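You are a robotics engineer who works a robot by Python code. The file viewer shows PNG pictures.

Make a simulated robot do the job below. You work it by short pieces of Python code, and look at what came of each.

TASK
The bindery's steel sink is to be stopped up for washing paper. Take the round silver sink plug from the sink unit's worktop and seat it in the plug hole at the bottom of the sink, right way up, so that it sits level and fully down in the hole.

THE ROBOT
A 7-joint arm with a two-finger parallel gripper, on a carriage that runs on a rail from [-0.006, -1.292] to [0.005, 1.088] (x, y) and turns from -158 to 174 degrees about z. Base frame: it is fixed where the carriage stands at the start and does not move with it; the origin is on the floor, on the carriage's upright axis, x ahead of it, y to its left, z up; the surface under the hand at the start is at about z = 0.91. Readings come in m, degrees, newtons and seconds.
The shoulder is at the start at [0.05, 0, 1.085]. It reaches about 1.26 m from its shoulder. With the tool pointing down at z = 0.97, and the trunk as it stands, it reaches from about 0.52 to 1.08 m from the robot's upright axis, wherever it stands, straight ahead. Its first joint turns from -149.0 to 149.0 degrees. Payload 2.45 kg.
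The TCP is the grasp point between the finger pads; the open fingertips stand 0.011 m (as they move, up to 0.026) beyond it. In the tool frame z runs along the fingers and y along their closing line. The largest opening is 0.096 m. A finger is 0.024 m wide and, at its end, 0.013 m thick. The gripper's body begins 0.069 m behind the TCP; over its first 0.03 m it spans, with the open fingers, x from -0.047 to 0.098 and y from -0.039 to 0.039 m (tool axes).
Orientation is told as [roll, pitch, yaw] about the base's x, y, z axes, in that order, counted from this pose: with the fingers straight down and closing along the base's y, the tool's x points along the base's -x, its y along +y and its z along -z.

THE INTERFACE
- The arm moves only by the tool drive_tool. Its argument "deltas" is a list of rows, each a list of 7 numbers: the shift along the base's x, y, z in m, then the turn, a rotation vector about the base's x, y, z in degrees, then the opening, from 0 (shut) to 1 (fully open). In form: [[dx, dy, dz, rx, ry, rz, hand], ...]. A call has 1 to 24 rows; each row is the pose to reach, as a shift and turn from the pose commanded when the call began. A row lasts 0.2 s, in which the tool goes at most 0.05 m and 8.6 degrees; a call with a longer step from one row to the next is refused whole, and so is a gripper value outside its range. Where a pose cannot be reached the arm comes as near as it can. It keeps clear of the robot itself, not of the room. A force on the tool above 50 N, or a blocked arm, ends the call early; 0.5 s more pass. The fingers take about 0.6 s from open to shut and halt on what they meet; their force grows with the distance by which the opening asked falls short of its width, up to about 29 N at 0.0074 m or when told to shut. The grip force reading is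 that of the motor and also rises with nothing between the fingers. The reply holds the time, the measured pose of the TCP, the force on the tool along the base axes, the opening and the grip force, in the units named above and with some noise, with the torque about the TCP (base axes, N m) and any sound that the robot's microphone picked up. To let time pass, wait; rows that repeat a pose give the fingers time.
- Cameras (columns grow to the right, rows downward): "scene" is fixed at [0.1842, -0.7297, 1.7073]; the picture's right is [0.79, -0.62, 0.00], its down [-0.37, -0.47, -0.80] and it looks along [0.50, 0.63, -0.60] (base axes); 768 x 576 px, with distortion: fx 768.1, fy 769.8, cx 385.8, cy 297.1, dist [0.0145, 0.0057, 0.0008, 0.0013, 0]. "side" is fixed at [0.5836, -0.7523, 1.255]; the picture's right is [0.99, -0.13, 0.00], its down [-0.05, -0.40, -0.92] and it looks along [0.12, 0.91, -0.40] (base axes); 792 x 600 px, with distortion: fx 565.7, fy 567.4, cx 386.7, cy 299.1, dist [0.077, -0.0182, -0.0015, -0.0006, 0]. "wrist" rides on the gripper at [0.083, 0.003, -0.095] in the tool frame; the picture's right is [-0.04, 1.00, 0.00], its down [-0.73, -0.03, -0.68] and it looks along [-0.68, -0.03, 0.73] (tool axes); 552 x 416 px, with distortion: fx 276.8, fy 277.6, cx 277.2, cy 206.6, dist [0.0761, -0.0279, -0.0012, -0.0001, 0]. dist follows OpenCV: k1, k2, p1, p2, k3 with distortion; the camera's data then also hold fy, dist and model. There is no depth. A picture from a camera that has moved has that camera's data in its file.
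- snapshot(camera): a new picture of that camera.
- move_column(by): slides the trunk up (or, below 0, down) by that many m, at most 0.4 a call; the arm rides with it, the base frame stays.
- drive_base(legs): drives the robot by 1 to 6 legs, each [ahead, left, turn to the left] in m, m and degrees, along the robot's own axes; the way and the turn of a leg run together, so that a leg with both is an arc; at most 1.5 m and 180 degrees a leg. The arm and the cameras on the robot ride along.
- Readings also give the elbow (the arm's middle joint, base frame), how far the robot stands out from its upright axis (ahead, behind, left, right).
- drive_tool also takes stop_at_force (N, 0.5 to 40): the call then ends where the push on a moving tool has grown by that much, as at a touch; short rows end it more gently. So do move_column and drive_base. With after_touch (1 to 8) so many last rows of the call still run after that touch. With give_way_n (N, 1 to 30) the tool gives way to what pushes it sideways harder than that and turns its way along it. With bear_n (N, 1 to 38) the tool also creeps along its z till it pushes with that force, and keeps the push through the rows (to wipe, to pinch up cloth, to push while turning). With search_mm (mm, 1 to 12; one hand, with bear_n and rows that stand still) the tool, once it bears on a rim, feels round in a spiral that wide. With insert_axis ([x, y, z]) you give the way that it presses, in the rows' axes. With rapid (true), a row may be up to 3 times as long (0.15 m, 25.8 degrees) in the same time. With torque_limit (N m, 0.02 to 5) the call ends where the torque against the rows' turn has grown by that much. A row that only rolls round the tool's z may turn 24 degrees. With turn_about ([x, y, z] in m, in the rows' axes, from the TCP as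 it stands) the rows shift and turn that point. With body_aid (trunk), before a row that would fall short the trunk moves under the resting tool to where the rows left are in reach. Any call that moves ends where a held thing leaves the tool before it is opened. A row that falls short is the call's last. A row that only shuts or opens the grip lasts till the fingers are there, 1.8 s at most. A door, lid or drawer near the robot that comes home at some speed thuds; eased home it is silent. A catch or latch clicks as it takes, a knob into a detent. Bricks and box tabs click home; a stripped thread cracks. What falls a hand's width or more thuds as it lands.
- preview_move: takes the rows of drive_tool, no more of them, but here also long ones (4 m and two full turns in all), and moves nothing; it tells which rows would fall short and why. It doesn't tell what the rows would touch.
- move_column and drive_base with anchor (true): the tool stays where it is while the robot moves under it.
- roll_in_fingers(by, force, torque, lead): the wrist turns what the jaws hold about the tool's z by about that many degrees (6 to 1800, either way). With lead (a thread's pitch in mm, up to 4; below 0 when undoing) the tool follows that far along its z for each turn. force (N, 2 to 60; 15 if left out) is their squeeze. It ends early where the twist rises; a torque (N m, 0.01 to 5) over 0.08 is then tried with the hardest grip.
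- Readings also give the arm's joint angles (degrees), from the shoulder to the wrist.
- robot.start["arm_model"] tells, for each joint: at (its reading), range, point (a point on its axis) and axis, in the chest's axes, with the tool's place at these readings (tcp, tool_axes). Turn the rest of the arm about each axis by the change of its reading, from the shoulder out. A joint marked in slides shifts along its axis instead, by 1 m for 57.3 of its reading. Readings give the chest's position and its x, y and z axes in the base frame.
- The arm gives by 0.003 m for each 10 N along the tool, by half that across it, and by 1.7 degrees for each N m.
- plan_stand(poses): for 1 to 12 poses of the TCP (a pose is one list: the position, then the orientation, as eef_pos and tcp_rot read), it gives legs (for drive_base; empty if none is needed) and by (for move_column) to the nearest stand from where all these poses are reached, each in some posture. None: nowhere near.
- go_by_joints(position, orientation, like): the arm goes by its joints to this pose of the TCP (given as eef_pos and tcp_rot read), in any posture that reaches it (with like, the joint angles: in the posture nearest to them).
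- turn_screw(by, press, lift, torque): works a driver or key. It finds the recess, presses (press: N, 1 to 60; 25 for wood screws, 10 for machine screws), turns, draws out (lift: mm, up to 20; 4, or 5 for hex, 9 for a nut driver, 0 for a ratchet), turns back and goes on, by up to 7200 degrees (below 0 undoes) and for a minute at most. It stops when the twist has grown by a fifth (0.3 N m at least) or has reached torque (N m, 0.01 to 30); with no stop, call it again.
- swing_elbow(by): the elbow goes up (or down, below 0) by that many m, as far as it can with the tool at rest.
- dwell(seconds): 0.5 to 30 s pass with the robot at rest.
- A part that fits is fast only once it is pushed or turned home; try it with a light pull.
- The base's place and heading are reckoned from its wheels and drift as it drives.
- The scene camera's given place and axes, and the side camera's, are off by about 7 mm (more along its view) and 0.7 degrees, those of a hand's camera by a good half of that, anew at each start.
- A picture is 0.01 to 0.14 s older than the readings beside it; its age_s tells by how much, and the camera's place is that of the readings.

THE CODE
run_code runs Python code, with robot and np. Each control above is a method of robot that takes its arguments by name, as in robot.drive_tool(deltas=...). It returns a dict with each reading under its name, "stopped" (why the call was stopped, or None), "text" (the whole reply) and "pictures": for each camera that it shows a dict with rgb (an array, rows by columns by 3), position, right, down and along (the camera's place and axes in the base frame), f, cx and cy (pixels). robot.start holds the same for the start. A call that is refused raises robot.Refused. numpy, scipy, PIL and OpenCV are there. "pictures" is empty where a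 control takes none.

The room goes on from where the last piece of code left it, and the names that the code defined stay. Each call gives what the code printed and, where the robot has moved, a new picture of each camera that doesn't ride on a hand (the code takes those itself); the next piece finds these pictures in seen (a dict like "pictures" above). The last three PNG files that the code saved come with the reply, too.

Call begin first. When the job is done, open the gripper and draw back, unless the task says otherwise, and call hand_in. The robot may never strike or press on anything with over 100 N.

Request:
begin()

```text
The code runs in /workdir/runs/start0.
t: 0.0
eef_pos: [0.7188, 0.1509, 1.1872]
tcp_rot: [-0.1, 0.0, 0.0]
force: [-0.3, 0.5, -0.4]
wrist_torque: [0.03, -0.01, 0.02]
gripper_width: 0.0959
finger_force: 0.2
joint angles: [-12.7, 115.0, 8.8, 8.2, 0.0, -114.9, 12.7]
elbow: [0.6306, 0.1297, 1.3613]
trunk travel left (down, up): [-0.59, 0.12]
robot x, y, heading: [0.0024, -0.0001, -0.3]
stands out: [0.766, 0.267, 1.298, 1.503]
chest position: [0.0011, -0.0005, 1.0855]
chest axes: [[1.0, 0.0, 0.0], [0.0, 1.0, 0.0], [0.0, 0.0, 1.0]]
at 0 s; pictures: scene, side
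```

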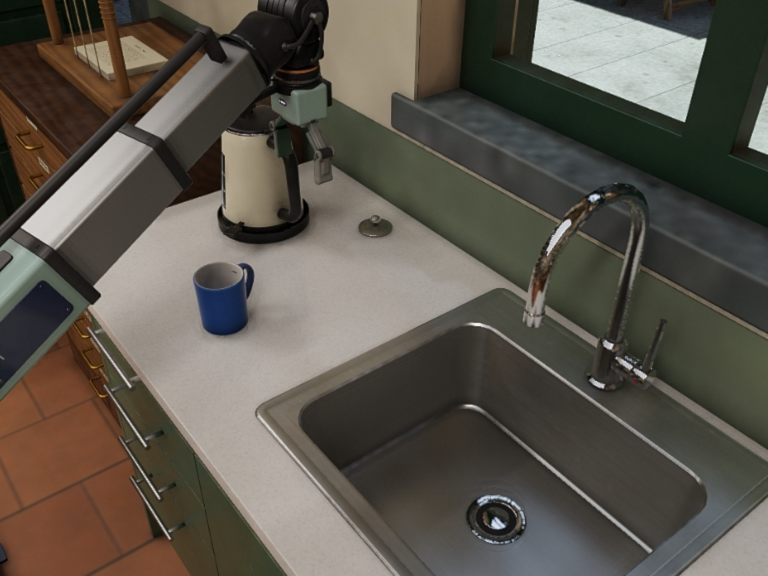

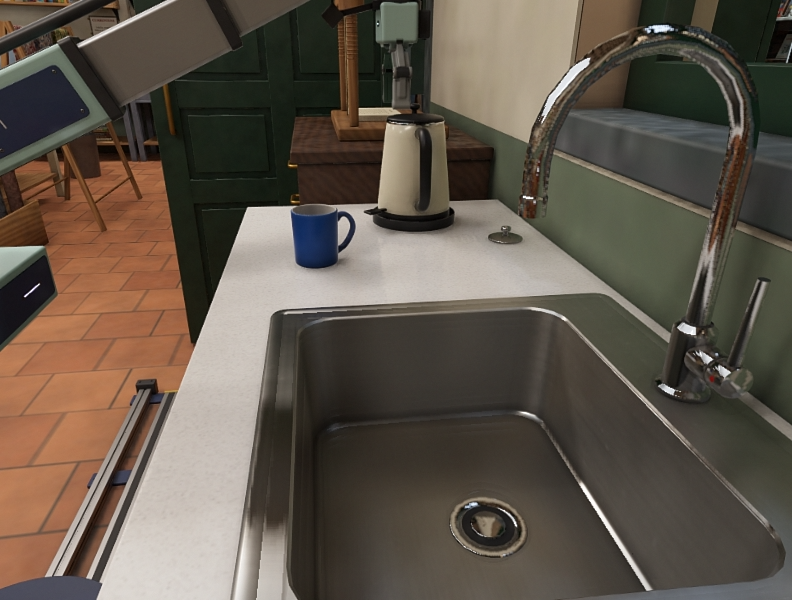

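```python
import cv2, json
from PIL import Image
print(robot.start.keys())
print(robot.start['arm_model'])
print(robot.start['text'])
for k,v in robot.start['pictures'].items():
    print(k,{a:b for a,b in v.items() if a!='rgb'})
r=robot.snapshot(camera='wrist')
print(r['text'])
w=r['pictures']['wrist']
print({a:b for a,b in w.items() if a!='rgb'})
Image.fromarray(w['rgb']).resize((1104,832),Image.LANCZOS).save('w.png')
P=robot.start['pictures']
def crop(p,u,v,h,name,s=6):
    im=Image.fromarray(p['rgb']).crop((u-h,v-h,u+h,v+h)).resize((2*h*s,2*h*s),Image.BICUBIC)
    if name: im.save(name)
    return im
a=[crop(P['scene'],375,226,40,None),crop(P['side'],505,235,40,None),crop(P['scene'],496,518,40,None),crop(P['side'],488,526,48,None,5)]
m=Image.new('RGB',(960,960))
for i,x in enumerate(a): m.paste(x,((i%2)*480,(i//2)*480))
m.save('c.png')
```

```text
dict_keys(['stopped', 'text', 't', 'eef_pos', 'tcp_rot', 'force', 'wrist_torque', 'gripper_width', 'finger_force', 'joint angles', 'elbow', 'trunk travel left (down, up)', 'robot x, y, heading', 'stands out', 'chest position', 'chest axes', 'pictures', 'arm_model'])
{'at': [-12.67, 114.96, 8.76, 8.22, 0.02, -114.93, 12.68], 'range': [[-147.0, 147.0], [38.0, 138.0], [0.0, 17.0], [0.0, 17.0], [-164.0, 164.0], [-115.0, 115.0], [-172.0, 172.0]], 'point': [[0.05, 0.0, -0.13], [0.05, 0.0, 0.0], [0.4859, 0.098, 0.208], [0.6306, 0.1306, 0.277], [0.6306, 0.1306, 0.277], [0.719, 0.1505, 0.3192], [0.7191, 0.1505, 0.2542]], 'axis': [[0.0, 0.0, -1.0], [0.2194, -0.9756, 0.0], [0.8845, 0.1989, 0.422], [0.8845, 0.1989, 0.422], [0.8845, 0.1989, 0.422], [0.2195, -0.9756, -0.0003], [0.0004, 0.0004, -1.0]], 'slides': [False, False, True, True, False, False, False], 'tcp': [0.7191, 0.1505, 0.1026], 'tool_axes': [[-1.0, -0.0001, -0.0004], [-0.0001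, 1.0, 0.0004], [0.0004, 0.0004, -1.0]]}
t: 0.0
eef_pos: [0.7188, 0.1509, 1.1872]
tcp_rot: [-0.1, 0.0, 0.0]
force: [-0.3, 0.5, -0.4]
wrist_torque: [0.03, -0.01, 0.02]
gripper_width: 0.0959
finger_force: 0.2
joint angles: [-12.7, 115.0, 8.8, 8.2, 0.0, -114.9, 12.7]
elbow: [0.6306, 0.1297, 1.3613]
trunk travel left (down, up): [-0.59, 0.12]
robot x, y, heading: [0.0024, -0.0001, -0.3]
stands out: [0.766, 0.267, 1.298, 1.503]
chest position: [0.0011, -0.0005, 1.0855]
chest axes: [[1.0, 0.0, 0.0], [0.0, 1.0, 0.0], [0.0, 0.0, 1.0]]
scene {'position': array([ 0.1842, -0.7297,  1.7073]), 'right': array([ 0.7852, -0.6192,  0.    ]), 'down': array([-0.372 , -0.4716, -0.7995]), 'along': array([ 0.4951,  0.6278, -0.6006]), 'f': 768.1, 'cx': 385.8, 'cy': 297.1, 'fy': 769.8, 'dist': array([0.0145, 0.0057, 0.0008, 0.0013, 0.    ]), 'model': 'radial', 'age_s': 0.116}
wrist {'position': array([0.6373, 0.1541, 1.283 ]), 'right': array([0.0406, 0.9992, 0.0012]), 'down': array([ 0.7333, -0.0306,  0.6791]), 'along': array([ 0.6786, -0.0267, -0.734 ]), 'f': 276.8, 'cx': 277.2, 'cy': 206.6, 'fy': 277.6, 'dist': array([ 0.0761, -0.0279, -0.0012, -0.0001,  0.    ]), 'model': 'radial', 'age_s': 0.111}
side {'position': array([ 0.5836, -0.7523,  1.255 ]), 'right': array([ 0.9912, -0.1324,  0.    ]), 'down': array([-0.0529, -0.3961, -0.9167]), 'along': array([ 0.1214,  0.9086, -0.3996]), 'f': 565.7, 'cx': 386.7, 'cy': 299.1, 'fy': 567.4, 'dist': array([ 0.077 , -0.0182, -0.0015, -0.0006,  0.    ]), 'model': 'radial', 'age_s': 0.128}
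taken
{'position': array([0.6373, 0.1541, 1.283 ]), 'right': array([0.0406, 0.9992, 0.0012]), 'down': array([ 0.7333, -0.0306,  0.6791]), 'along': array([ 0.6786, -0.0267, -0.734 ]), 'f': 276.8, 'cx': 277.2, 'cy': 206.6, 'fy': 277.6, 'dist': array([ 0.0761, -0.0279, -0.0012, -0.0001,  0.    ]), 'model': 'radial', 'age_s': 0.111}
at 0 s; pictures: w.png, c.png
```

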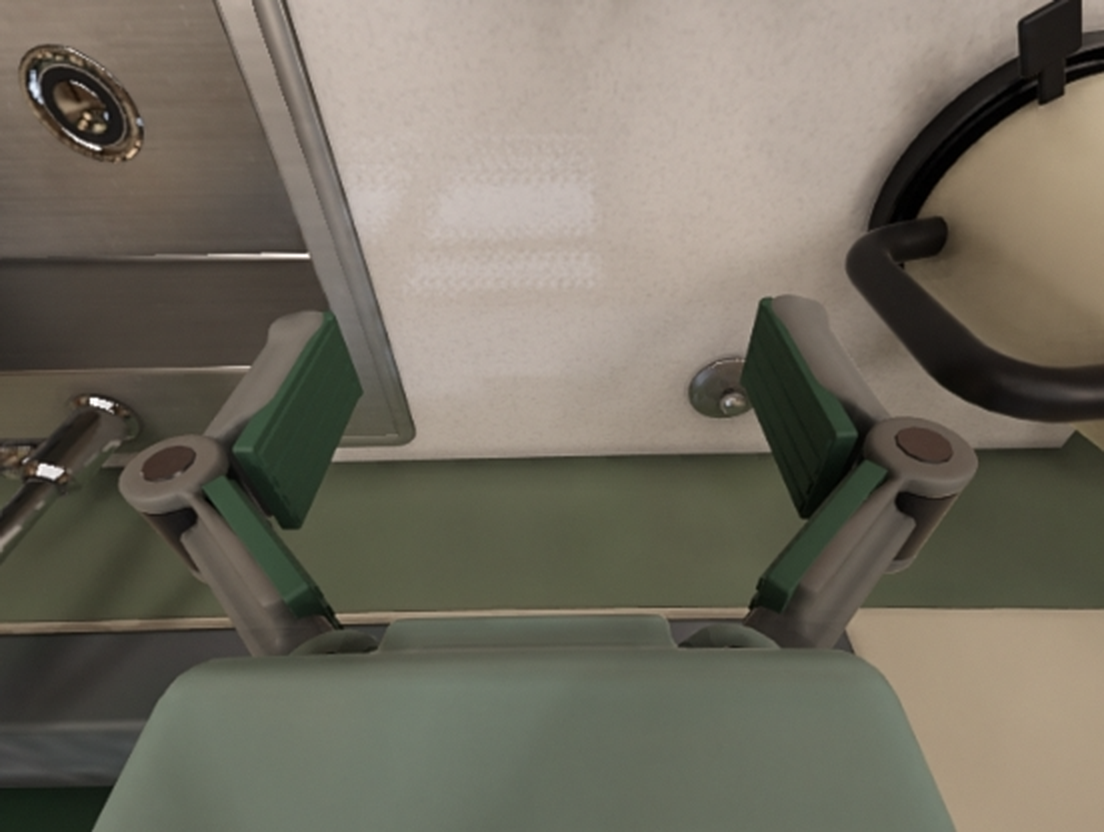

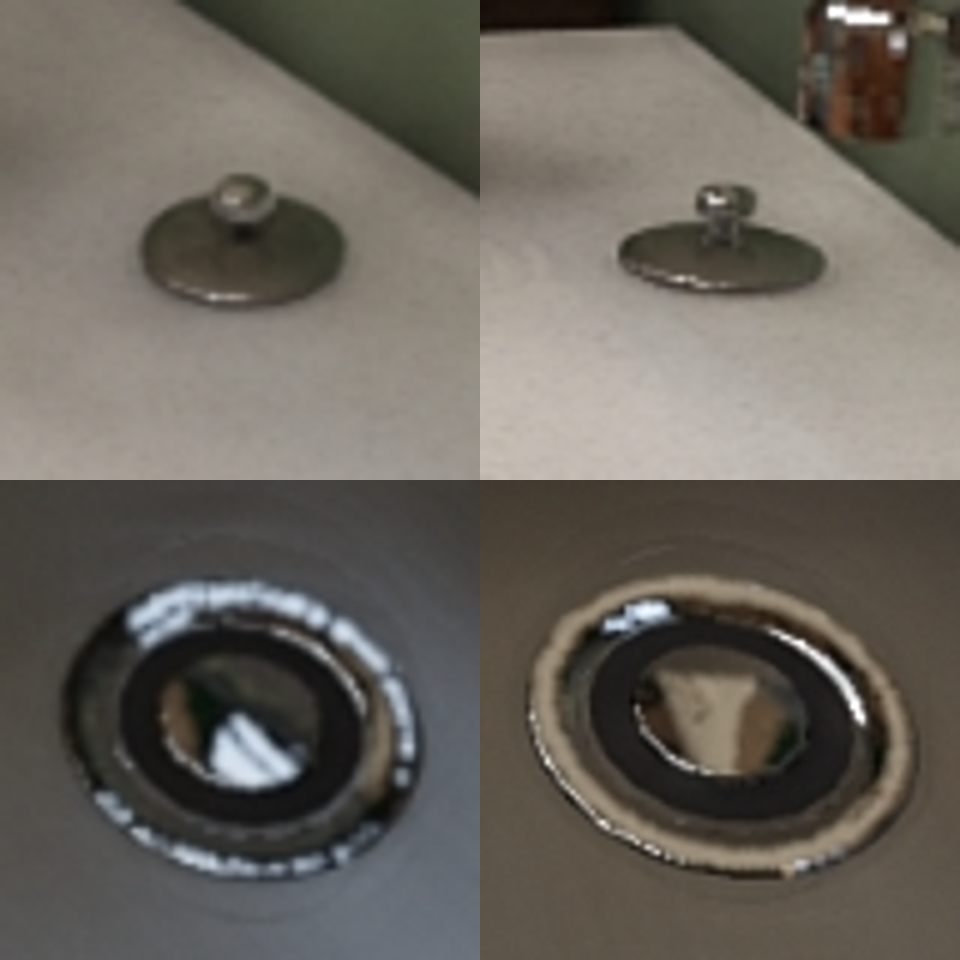

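```python
def Kd(p): return np.array([[p['f'],0,p['cx']],[0,p['fy'],p['cy']],[0,0,1]]),np.array(p['dist'],float)
def Rc(p): return np.array([p['right'],p['down'],p['along']]).T
def ray(p,u,v):
    K,d=Kd(p)
    x=cv2.undistortPoints(np.array([[[u,v]]],float),K,d)[0,0]
    r=Rc(p)@np.array([x[0],x[1],1]); return np.array(p['position']),r/np.linalg.norm(r)
def proj(p,X):
    K,d=Kd(p); X=np.atleast_2d(np.array(X,float))
    Y=(X-p['position'])@Rc(p)
    return cv2.projectPoints(Y,np.zeros(3),np.zeros(3),K,d)[0][:,0]
def tri(obs):
    A=np.zeros((3,3));b=np.zeros(3);rs=[ray(*o) for o in obs]
    for o,d in rs:
        M=np.eye(3)-np.outer(d,d);A+=M;b+=M@o
    X=np.linalg.solve(A,b)
    return X.round(4),[round(np.linalg.norm(np.cross(X-o,d)),4) for o,d in rs]
def onz(p,u,v,z):
    o,d=ray(p,u,v); return (o+d*(z-o[2])/d[2]).round(4)
sc,sd=P['scene'],P['side']; w0=w
print('knob',tri([(sc,375.5,218.5),(sd,506,228),(w0,366.5,201.5)]))
print('disc',tri([(sc,375.5,227.5),(sd,505.3,238),(w0,362,194)]))
print('drain',tri([(sc,496.3,519),(sd,488.5,527),(w0,41,51.5)]))
print('spout',tri([(sc,532,322),(sd,533,215)]))
print('faucet base',tri([(sc,604,380),(sd,682,390),(w0,52,209)]))
print('faucet top',tri([(sc,615,190),(sd,665,35)]))
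print('kettle top',tri([(sc,252,112),(sd,416,108)]))
print('mug',tri([(sc,218,276),(sd,314,210)]))
for n,(u,v) in dict(a=(257,412),b=(500,289),c=(300,412),d=(478,322),e=(708,490),wall=(440,234),wall2=(340,170)).items(): print(n,onz(sc,u,v,0.91))
print(onz(sc,358.5,227.5,.915),onz(sc,392.5,227.5,.915))
print(onz(sd,488,238,.915),onz(sd,522.5,238,.915))
```

```text
knob (array([0.9606, 0.2917, 0.933 ]), [np.float64(0.003), np.float64(0.0017), np.float64(0.0039)])
disc (array([0.9594, 0.2888, 0.9141]), [np.float64(0.0022), np.float64(0.0014), np.float64(0.0034)])
drain (array([ 0.7686, -0.258 ,  0.7362]), [np.float64(0.001), np.float64(0.0028), np.float64(0.0038)])
spout (array([ 0.7846, -0.2608,  1.1146]), [np.float64(0.0015), np.float64(0.0015)])
faucet base (array([ 0.973 , -0.2621,  0.9102]), [np.float64(0.0015), np.float64(0.0026), np.float64(0.0012)])
faucet top (array([ 0.8794, -0.2714,  1.2652]), [np.float64(0.0058), np.float64(0.0058)])
kettle top (array([0.8015, 0.439 , 1.146 ]), [np.float64(0.0013), np.float64(0.0013)])
mug (array([0.5872, 0.2092, 1.0063]), [np.float64(0.0012), np.float64(0.0012)])
a [0.5253 0.0027 0.91  ]
b [ 1.0131 -0.0016  0.91  ]
c [ 0.574  -0.0357  0.91  ]
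d [ 0.9189 -0.0446  0.91  ]
e [ 0.9118 -0.4783  0.91  ]
wall [1.0499 0.1983 0.91  ]
wall2 [1.0514 0.5339 0.91  ]
[0.9353 0.3088 0.915 ] [0.9874 0.2677 0.915 ]
[0.9267 0.2943 0.915 ] [0.9939 0.2845 0.915 ]
at 0 s; pictures: none, as the robot has not moved
```

```python
def cropb(p,box,s,name=None):
    im=Image.fromarray(p['rgb']).crop(box); im=im.resize((im.width*s,im.height*s),Image.BICUBIC)
    if name: im.save(name)
    return im
cropb(sc,(200,0,500,260),4,'a.png'); cropb(sd,(340,0,640,260),4,'b.png')
```

```text
at 0 s; pictures: a.png, b.png
```

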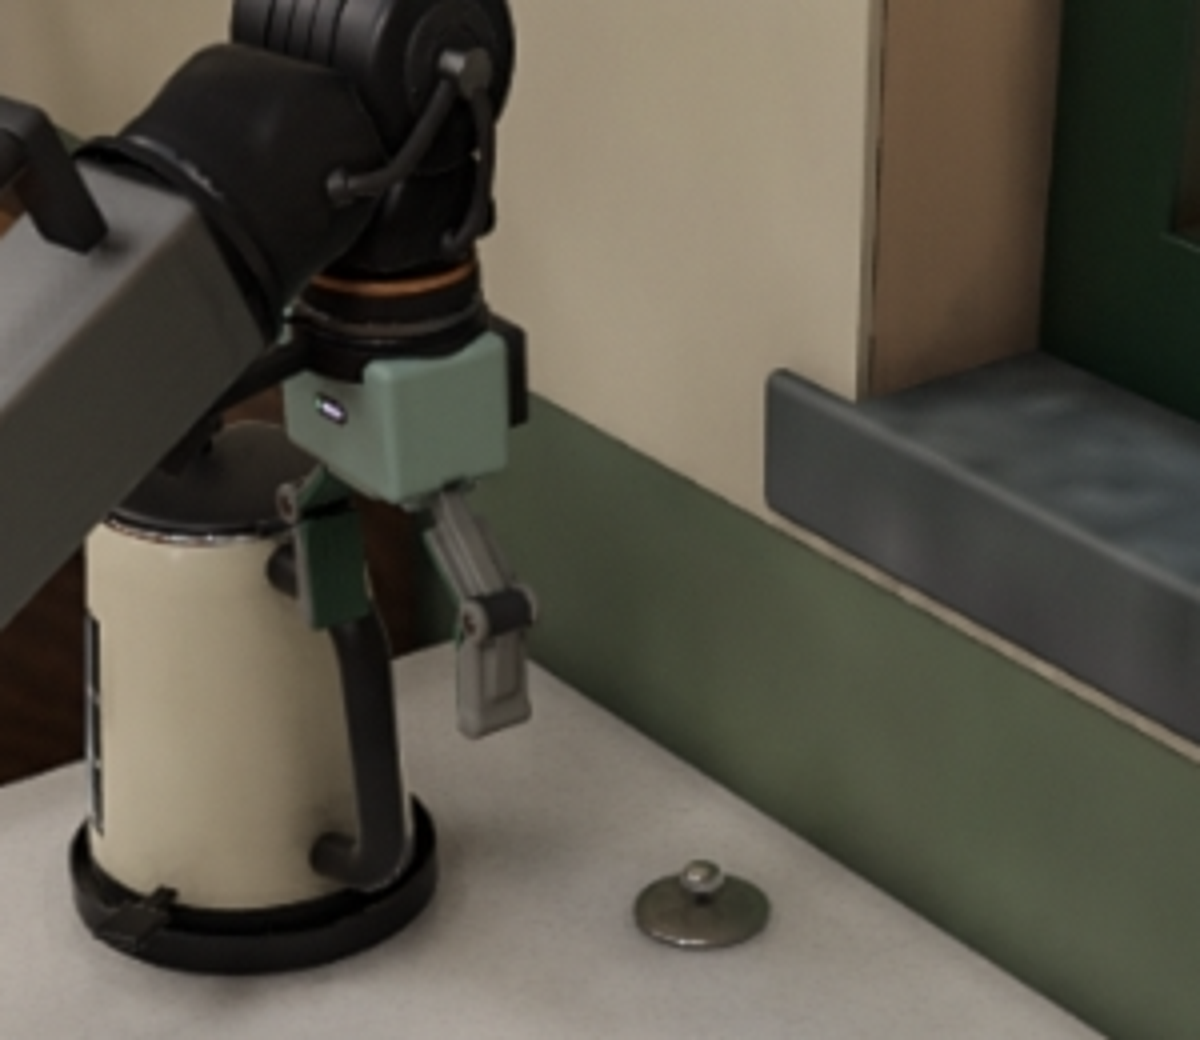

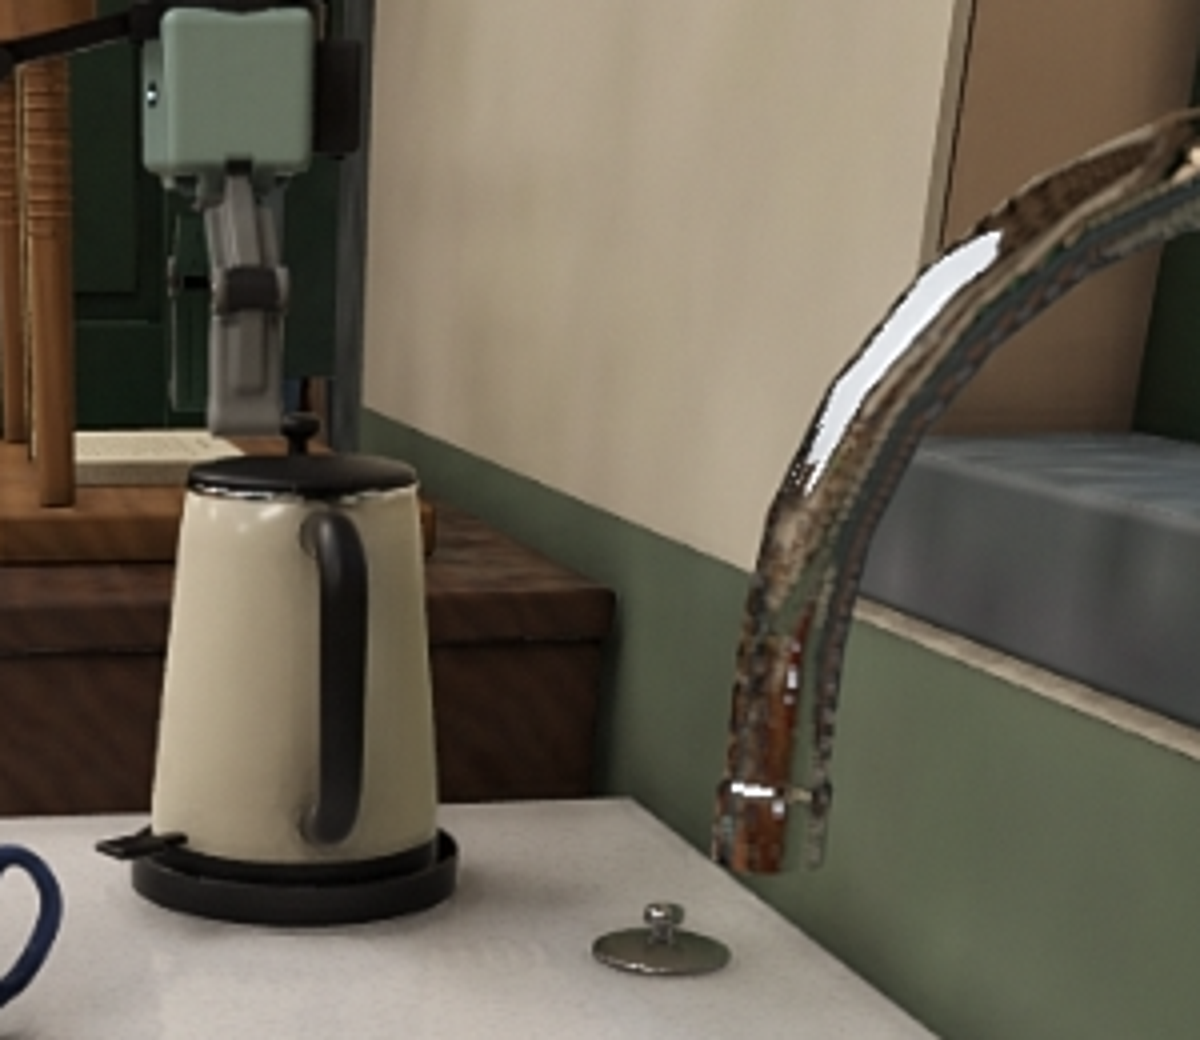

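```python
print('handle low',tri([(sc,200+385/4,865/4),(sd,340+340/4,815/4),(w0,435,130)]))
print('handle up root',tri([(sc,200+280/4,570/4),(sd,340+325/4,535/4)]))
print('sill corner bottom',tri([(sc,200+768/4,500/4),(w0,424,313)]))
def onx(p,u,v,x):
    o,d=ray(p,u,v); return (o+d*(x-o[0])/d[0]).round(4)
print(onx(sc,392,125,1.04),onx(sc,392,94,1.04),onx(sc,415,100,1.05))
def ony(p,u,v,y):
    o,d=ray(p,u,v); return (o+d*(y-o[1])/d[1]).round(4)
print(ony(sd,340+345/4,550/4,0.33), ony(sd,340+368/4,600/4,0.33))
print(onx(sc,200+360/4,660/4,0.8))
print(robot.preview_move(deltas=[[0.24,0.14,-0.05,0,0,15,1],[0.24,0.14,-0.26,0,0,15,1]])['text'])
print(robot.plan_stand(poses=[[0.96,0.29,0.93,0,0,15],[0.96,0.29,1.1,0,0,15]]))
print(robot.plan_stand(poses=[[0.769,-0.258,0.75,0,0,0],[0.769,-0.13,1.0,0,0,0]]))
```

```text
handle low (array([0.8062, 0.3307, 0.9786]), [np.float64(0.0037), np.float64(0.0016), np.float64(0.0023)])
handle up root (array([0.8049, 0.3914, 1.103 ]), [np.float64(0.0006), np.float64(0.0006)])
sill corner bottom (array([1.0605, 0.3621, 1.0748]), [np.float64(0.0), np.float64(0.0)])
[1.04   0.3365 1.0896] [1.04   0.337  1.1509] [1.05   0.2827 1.1544]
[0.8032 0.33   1.1047] [0.815  0.33   1.0817]
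[0.8    0.3203 1.0883]
every row is in reach
{'stopped': None, 'text': 'legs: [[0.0007, 0.1518, 0.0]]\nby: 0.1', 'legs': [[0.0007, 0.1518, 0.0]], 'by': 0.1, 'pictures': {}}
{'stopped': None, 'text': 'legs: []\nby: 0.0', 'legs': [], 'by': 0.0, 'pictures': {}}
at 0 s; pictures: scene, side
```

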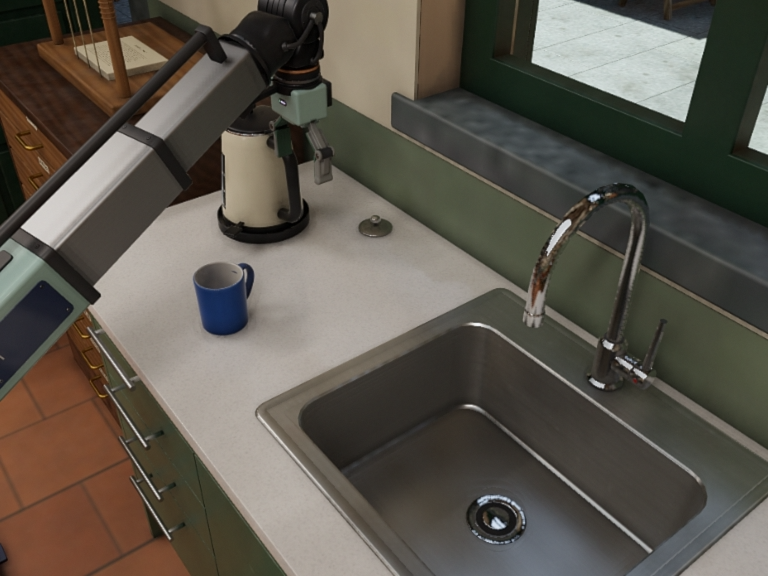

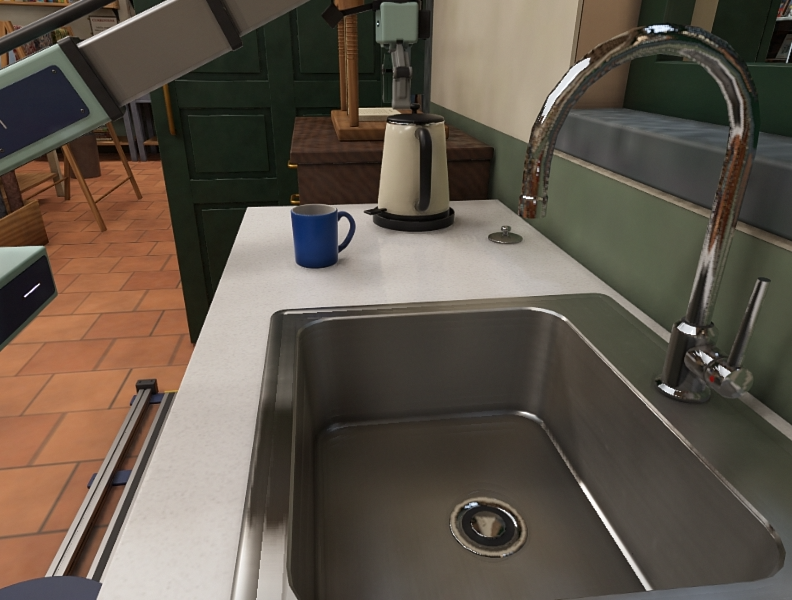

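```python
from scipy.spatial.transform import Rotation as Rot
S={'r':robot.start}
def brief(r):
    print('t',r['t'],'pos',r['eef_pos'],'rot',r['tcp_rot'],'F',r['force'],'T',r['wrist_torque'],'w',r['gripper_width'],'ff',r['finger_force'],'j',r['joint angles'],'chest',r['chest position'],'stop',r['stopped'])
def upd(r,show=True):
    S['r']=r
    if show: brief(r)
    return r
def RR(rpy): return Rot.from_euler('xyz',rpy,degrees=True)
S['g']=1.0
def goto(pos,rpy=None,g=None,step=0.025,astep=5,show=True,**kw):
    r=S['r']; p0=np.array(r['eef_pos']); d=np.array(pos,float)-p0
    rv=np.zeros(3) if rpy is None else (RR(rpy)*RR(r['tcp_rot']).inv()).as_rotvec(degrees=True)
    if g is not None: S['g']=g
    n=int(max(1,np.ceil(np.linalg.norm(d)/step),np.ceil(np.linalg.norm(rv)/astep)))
    n=min(n,23)
    rows=[[*(d*(i/n)),*(rv*(i/n)),S['g']] for i in range(1,n+1)]
    rows.append(rows[-1])
    rows=[[float(x) for x in row] for row in rows]
    return upd(robot.drive_tool(deltas=rows,**kw),show)
shots={}
def snap(name,cam='wrist',save=True,s=2):
    r=robot.snapshot(camera=cam); p=r['pictures'][cam]; p=dict(p); p['tcp']=np.array(S['r']['eef_pos']); p['rot']=np.array(S['r']['tcp_rot']); shots[name]=p
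    if save:
        im=Image.fromarray(p['rgb']); im.resize((im.width*s,im.height*s),Image.BICUBIC).save(name+'.png')
    return p
upd(robot.move_column(by=0.1,anchor=True))
goto([0.86,0.19,1.12],[0,0,15])
goto([0.94,0.26,1.04],[0,0,15],stop_at_force=8)
snap('p1')
```

```text
t 2.1 pos [0.7188, 0.1507, 1.187] rot [-0.1, 0.0, 0.0] F [0.8, -0.6, -0.2] T [-0.02, 0.02, 0.0] w 0.0959 ff 0.1 j [-12.7, 107.6, 7.7, 7.2, 0.0, -107.6, 12.7] chest [-0.0008, -0.0002, 1.1859] stop None
t 4.3 pos [0.8614, 0.1892, 1.1184] rot [0.1, -0.3, 15.1] F [0.1, 0.0, 0.7] T [0.0, -0.01, 0.02] w 0.0959 ff 0.1 j [-13.1, 100.2, 11.3, 10.8, 0.1, -99.9, -2.0] chest [-0.0007, -0.0002, 1.1857] stop None
t 10.2 pos [0.9382, 0.2614, 1.04] rot [-0.2, 0.1, 15.0] F [0.3, -0.5, -0.4] T [0.01, 0.0, 0.01] w 0.0959 ff 0.1 j [-16.5, 94.3, 13.7, 13.2, -0.2, -94.6, 1.4] chest [-0.0007, -0.0002, 1.1857] stop None
at 10 s; pictures: scene, side, p1.png
```

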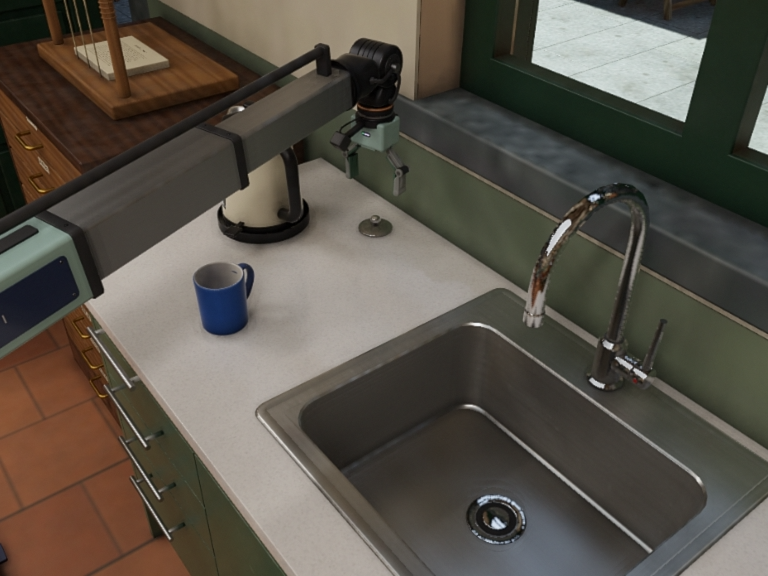

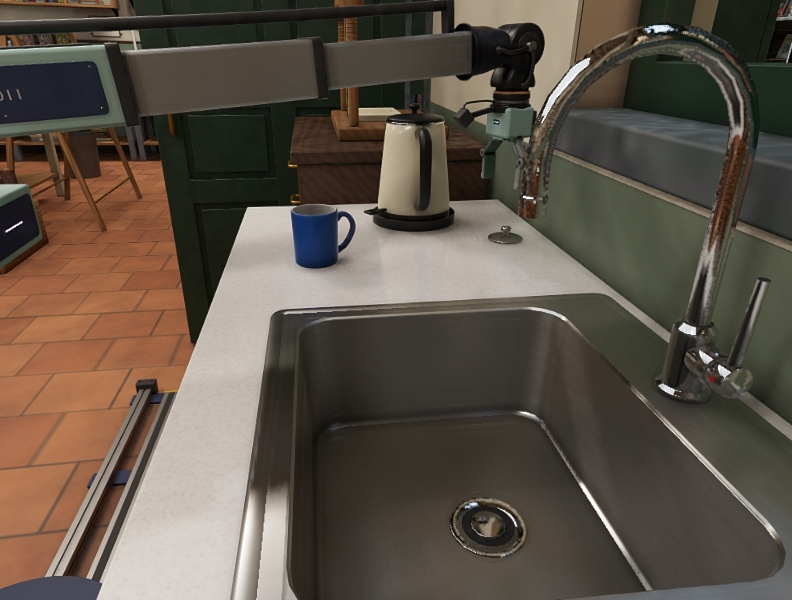

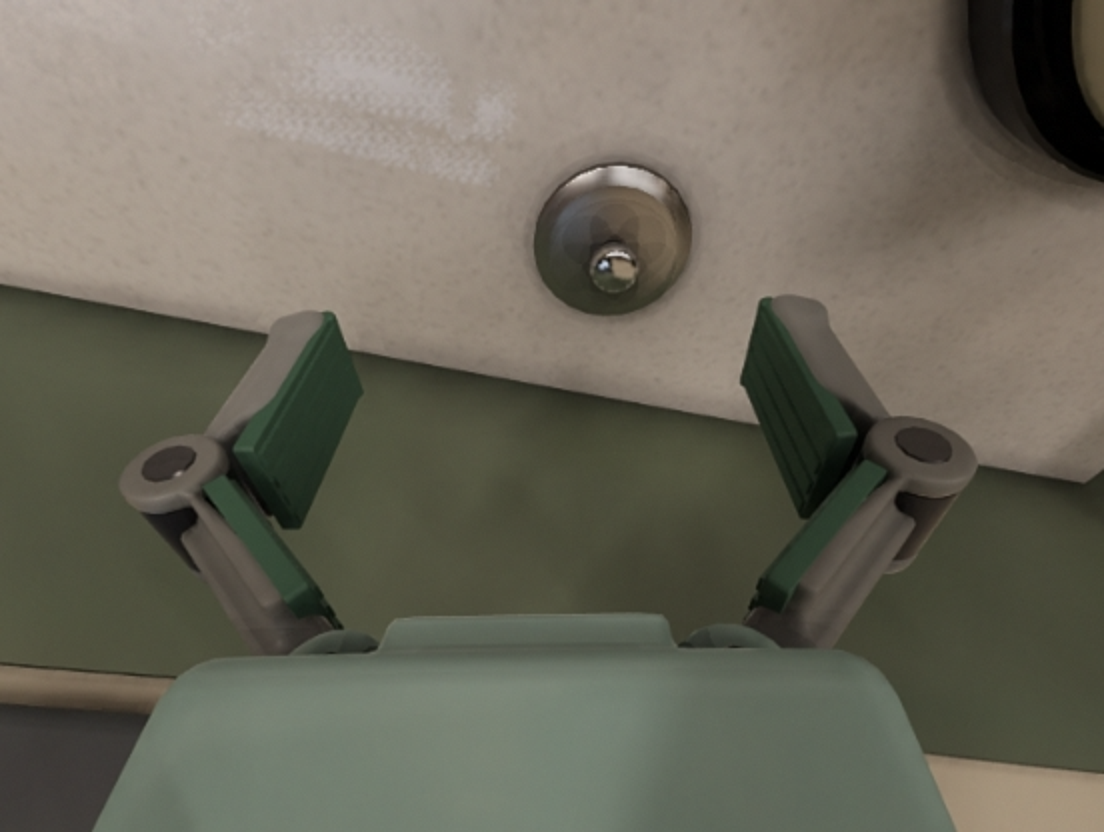

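```python
goto([0.92,0.24,1.0],[0,0,55]); snap('p2',save=False)
goto([0.91,0.23,0.99],[0,0,90]); snap('p3',save=False)
goto([0.91,0.26,0.98],[0,0,15]); snap('p4',save=False)
goto([0.958,0.289,0.985],[0,0,15],stop_at_force=8); snap('p5',save=False)
m=Image.new('RGB',(1104,832))
for i,n in enumerate(['p2','p3','p4','p5']): m.paste(Image.fromarray(shots[n]['rgb']),((i%2)*552,(i//2)*416))
m.save('m.png')
m=Image.new('RGB',(1500,1000))
cen={}
for i,n in enumerate(['p1','p2','p3','p4','p5']):
    u,v=proj(shots[n],[0.96,0.29,0.92])[0].round().astype(int); cen[n]=(u-83,v-83); print(n,cen[n])
    m.paste(crop(shots[n],u,v,83,None,3),((i%3)*500,(i//3)*500))
m.save('m2.png')
```

```text
t 12.7 pos [0.9193, 0.2389, 1.0023] rot [0.0, 0.4, 54.9] F [-0.1, -0.2, 0.2] T [-0.01, -0.01, 0.0] w 0.0959 ff 0.1 j [-15.3, 92.1, 12.9, 12.5, -0.1, -92.5, -39.6] chest [-0.0007, -0.0002, 1.1857] stop None
t 14.7 pos [0.9118, 0.231, 0.9902] rot [0.1, -0.1, 90.1] F [-0.4, 0.2, -0.3] T [0.01, -0.04, 0.0] w 0.0959 ff 0.1 j [-15.0, 91.4, 12.6, 12.2, 0.0, -91.5, -75.1] chest [-0.0007, -0.0002, 1.1857] stop None
t 18.5 pos [0.9098, 0.2583, 0.9813] rot [0.0, -0.2, 15.0] F [-0.1, -0.4, -0.5] T [0.0, 0.01, -0.01] w 0.0959 ff 0.1 j [-16.7, 90.7, 12.7, 12.3, 0.0, -90.5, 1.7] chest [-0.0007, -0.0002, 1.1857] stop None
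t 21.2 pos [0.9584, 0.2889, 0.9847] rot [0.0, -0.2, 15.1] F [-0.4, 0.3, 0.4] T [0.01, 0.03, 0.03] w 0.0959 ff 0.0 j [-17.7, 90.9, 14.3, 13.9, 0.0, -90.7, 2.6] chest [-0.0007, -0.0002, 1.1857] stop None
p1 (np.int64(223), np.int64(45))
p2 (np.int64(195), np.int64(111))
p3 (np.int64(136), np.int64(115))
p4 (np.int64(220), np.int64(119))
p5 (np.int64(195), np.int64(50))
at 21 s; pictures: scene, side, m.png, m2.png
```

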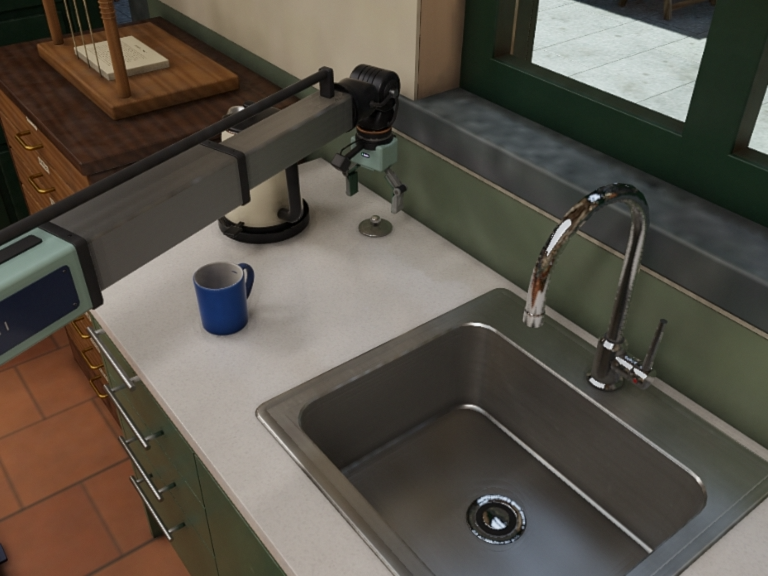

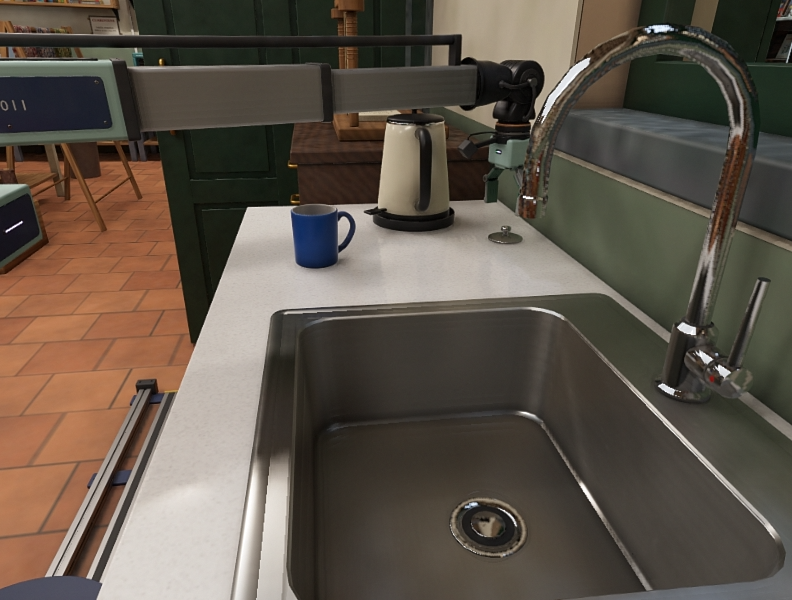

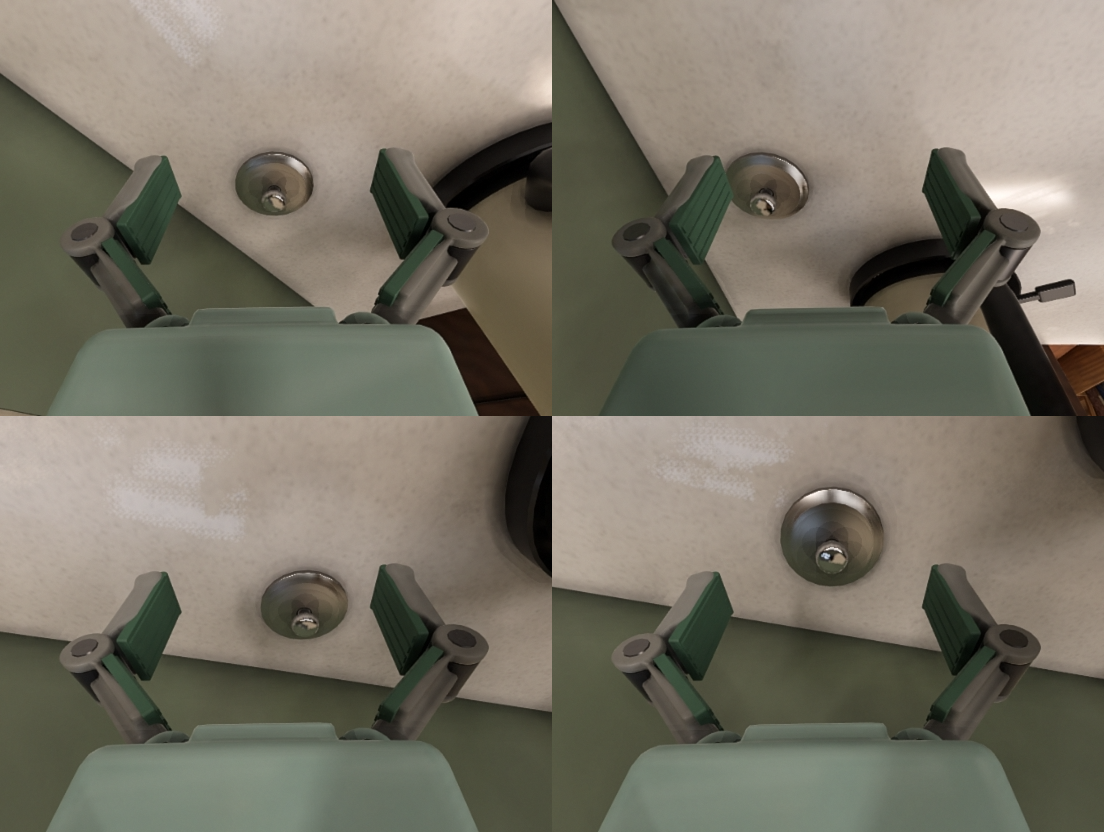

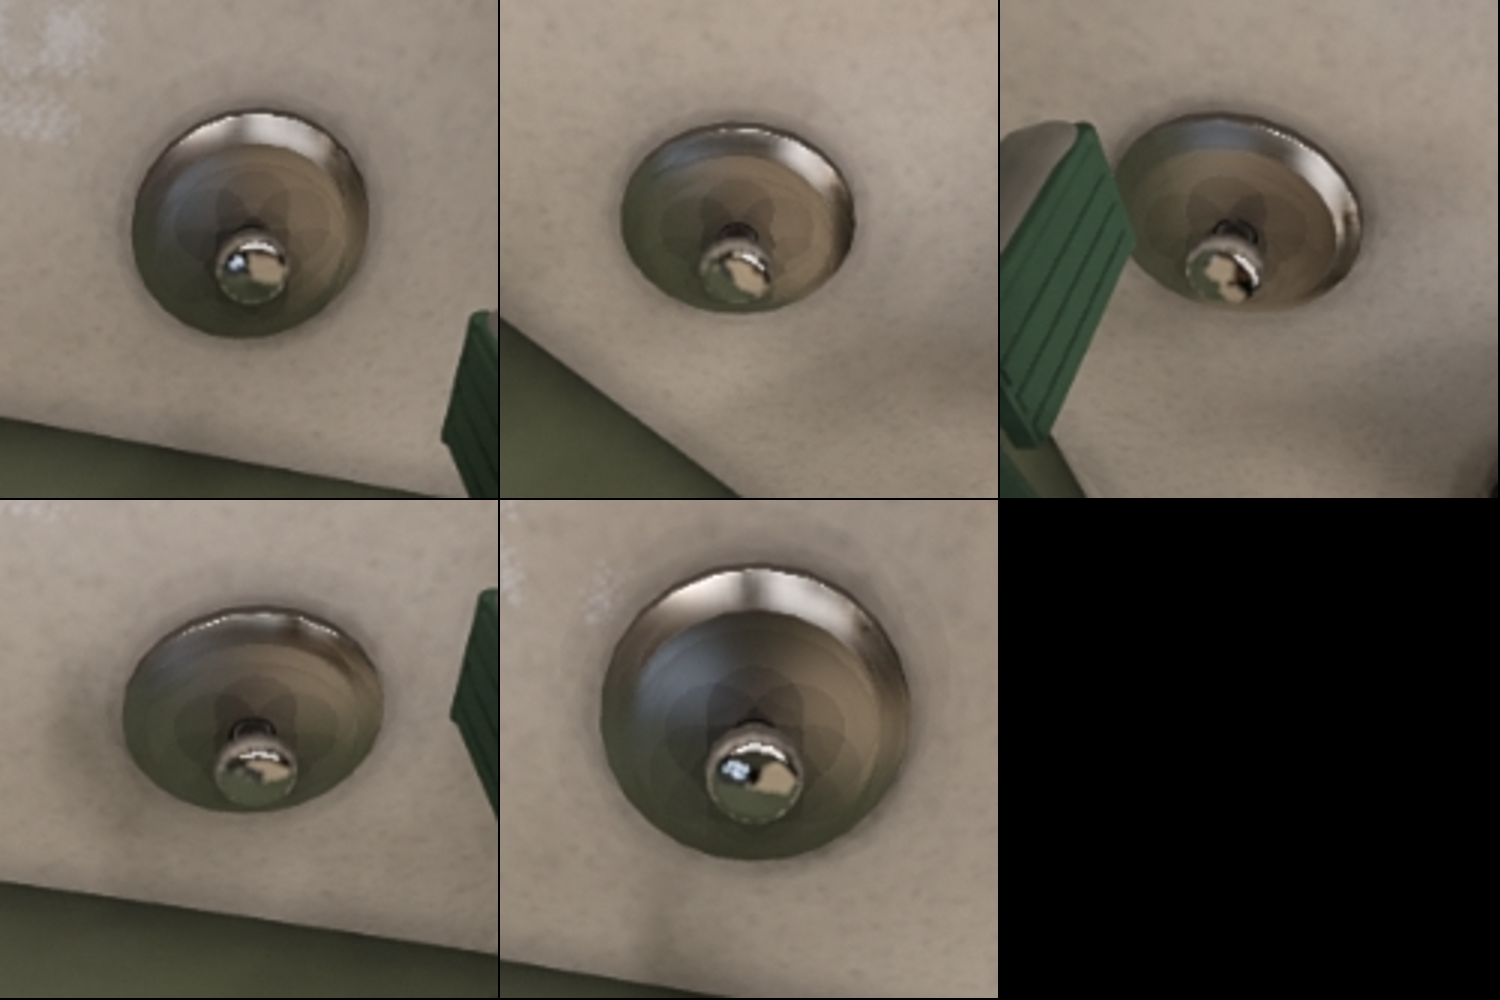

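```python
from scipy.optimize import least_squares
from scipy.ndimage import map_coordinates, gaussian_filter
def c2p(n,i,x,y): return np.array([cen[n][0]+(x-(i%3)*500+.5)/3-.5, cen[n][1]+(y-(i//3)*500+.5)/3-.5])
names=['p1','p2','p3','p4','p5']
kn=dict(p1=(252,267),p2=(737,270),p3=(1225,269),p4=(256,768),p5=(755,773))
knob={n:c2p(n,i,*kn[n]) for i,n in enumerate(names)}
print('knob',tri([(shots[n],*knob[n]) for n in names]))
ell=dict(p1=(250,224,119,114),p2=(738,217,117,95),p3=(1237,212,126,99),p4=(254,709,130,103),p5=(755,712,154,148))
edges={}
for i,n in enumerate(names):
    g=gaussian_filter(shots[n]['rgb'].astype(float).mean(2),0.6)
    c=c2p(n,i,*ell[n][:2]); a,b=ell[n][2]/3,ell[n][3]/3; pts=[]
    for th in np.radians(np.arange(0,360,5)):
        if n=='p3' and np.cos(th)<-0.7: continue
        s=np.linspace(0.86,1.14,81); X=c[0]+a*s*np.cos(th); Y=c[1]+b*s*np.sin(th)
        v=map_coordinates(g,[Y,X],order=3); d=np.gradient(v); k=d.argmax(); pts.append((X[k],Y[k]))
    edges[n]=np.array(pts)
R0=np.diag([-1,1,-1.])
def Rt(rot): return RR(rot).as_matrix()@R0
def corr(p,q):
    T=Rt(p['rot']); p2=dict(p); p2['position']=np.array(p['position'])+T@q[:3]
    Rn=T@Rot.from_rotvec(q[3:6]).as_matrix()@T.T@Rc(p)
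    p2['right'],p2['down'],p2['along']=Rn.T; return p2
def backz(p,pts,z):
    K,d=Kd(p); x=cv2.undistortPoints(np.array(pts,float).reshape(-1,1,2),K,d)[:,0]
    D=np.c_[x,np.ones(len(x))]@Rc(p).T; o=np.array(p['position'])
    return o+D*((z-o[2])/D[:,2])[:,None]
def res(x,usec=True):
    out=[]; q=x[5:11] if usec else np.zeros(6)
    for n in names:
        p=corr(shots[n],q); X=backz(p,edges[n],x[2]); out+=list((np.linalg.norm(X[:,:2]-x[:2],axis=1)-x[3])/0.0015)
        out+=list((backz(p,[knob[n]],x[4])[0,:2]-x[:2])/0.0007)
    out+=list(x[5:8]/0.003)+list(x[8:11]/0.006)
    return np.array(out)
for usec in (False,True):
    s=least_squares(res,[.96,.29,.915,.033,.933,0,0,0,0,0,0],loss='soft_l1',args=(usec,)); print(s.x.round(4),s.cost)
    for n in names:
        p=corr(shots[n],s.x[5:11]); X=backz(p,edges[n],s.x[2])
        f=least_squares(lambda y:(np.linalg.norm(X[:,:2]-y[:2],axis=1)-y[2])/0.0003,[.96,.29,.033],loss='soft_l1').x
        print(n,f.round(4),backz(p,[knob[n]],s.x[4])[0].round(4))
plugfit=s.x.copy()
print('knob dia',96/3/276.8*np.dot(np.array([*s.x[:2],s.x[4]])-shots['p5']['position'],shots['p5']['along']))
```

```text
knob (array([0.9652, 0.2925, 0.9216]), [np.float64(0.0014), np.float64(0.0008), np.float64(0.0024), np.float64(0.0013), np.float64(0.0009)])
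[0.9644 0.2922 0.9036 0.0351 0.9222 0.     0.     0.     0.     0.
 0.    ] 83.74915821526322
p1 [0.9634 0.2914 0.0351] [0.9638 0.2912 0.9222]
p2 [0.9654 0.2918 0.0352] [0.9657 0.2921 0.9222]
p3 [0.9671 0.2932 0.0356] [0.9673 0.294  0.9222]
p4 [0.9635 0.2927 0.0353] [0.9631 0.2926 0.9222]
p5 [0.9642 0.2922 0.0351] [0.9639 0.292  0.9222]
[ 9.656e-01  2.943e-01  9.043e-01  3.510e-02  9.231e-01 -2.300e-03
  9.000e-04 -4.000e-04 -9.400e-03 -5.000e-04  9.800e-03] 31.115569427089476
p1 [0.9653 0.2941 0.0351] [0.9657 0.2935 0.9231]
p2 [0.9655 0.2942 0.0351] [0.9659 0.2942 0.9231]
p3 [0.9655 0.2943 0.0353] [0.9659 0.2949 0.9231]
p4 [0.9655 0.2945 0.0353] [0.965  0.294  0.9231]
p5 [0.9658 0.2945 0.035 ] [0.9654 0.294  0.9231]
knob dia 0.020392455664837758
at 21 s; pictures: none, as the robot has not moved
```

```python
Q=plugfit[5:11].copy()
goto([0.93,0.21,0.99],[0,0,15])
goto([0.93,0.21,0.955],[0,0,15],g=0.21)
snap('f1')
r=upd(robot.drive_tool(deltas=[[0,0,-0.002*i,0,0,0,0.21] for i in range(1,21)],stop_at_force=2.5))
print(r['text'])
r=upd(robot.dwell(seconds=0.6))
snap('f2',cam='side')
upd(robot.drive_tool(deltas=[[0,0,0.015*i,0,0,0,0.21] for i in range(1,5)]))
```

```text
t 22.5 pos [0.9313, 0.2109, 0.9889] rot [0.3, 0.2, 14.7] F [-0.2, -0.6, -0.3] T [-0.04, -0.01, -0.04] w 0.0959 ff 0.1 j [-13.4, 91.2, 13.0, 12.6, 0.3, -91.4, -1.3] chest [-0.0007, -0.0001, 1.1857] stop None
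t 23.3 pos [0.9286, 0.2118, 0.9541] rot [-0.1, 0.0, 14.8] F [0.0, -0.8, -0.4] T [-0.01, -0.02, 0.02] w 0.0204 ff 0.1 j [-13.5, 89.0, 12.9, 12.5, -0.1, -89.0, -1.4] chest [-0.0007, -0.0003, 1.1857] stop None
t 26.2 pos [0.9277, 0.2089, 0.9361] rot [-0.2, 0.0, 15.0] F [0.2, -0.3, 0.5] T [0.01, 0.02, -0.01] w 0.0204 ff 0.1 j [-13.4, 87.9, 12.9, 12.5, -0.2, -87.9, -1.6] chest [-0.0007, -0.0002, 1.1857] stop stopped in row 12: the force on the tool changed by as much as was asked; the commanded pose now lies on the row's line, as far along as the tool got
t: 26.2
eef_pos: [0.9277, 0.2089, 0.9361]
tcp_rot: [-0.2, 0.0, 15.0]
force: [0.2, -0.3, 0.5]
wrist_torque: [0.01, 0.02, -0.01]
gripper_width: 0.0204
finger_force: 0.1
joint angles: [-13.4, 87.9, 12.9, 12.5, -0.2, -87.9, -1.6]
elbow: [0.8303, 0.187, 1.1589]
joints allow a turn about the tool's z of: [170.0, -170.0]
trunk travel left (down, up): [-0.691, 0.019]
robot x, y, heading: [0.0024, -0.0001, -0.3]
stands out: [0.977, 0.267, 1.298, 1.503]
chest position: [-0.0007, -0.0002, 1.1857]
chest axes: [[1.0, 0.0, 0.0], [0.0, 1.0, 0.0], [0.0, 0.0, 1.0]]
stopped in row 12: the force on the tool changed by as much as was asked; the commanded pose now lies on the row's line, as far along as the tool got
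t 26.8 pos [0.9277, 0.2089, 0.9361] rot [-0.2, 0.0, 15.0] F [-0.2, -0.3, 0.1] T [0.04, -0.01, 0.0] w 0.0204 ff 0.1 j [-13.5, 87.9, 12.9, 12.5, -0.2, -87.9, -1.6] chest [-0.0007, -0.0002, 1.1857] stop None
t 28.1 pos [0.9295, 0.2097, 0.9979] rot [-0.2, 0.0, 15.0] F [1.4, 0.6, -0.1] T [0.0, -0.01, 0.02] w 0.0204 ff 0.0 j [-13.5, 91.8, 12.9, 12.5, -0.2, -91.7, -1.6] chest [-0.0007, -0.0002, 1.1857] stop None
at 28 s; pictures: scene, side, f1.png, f2.png
```

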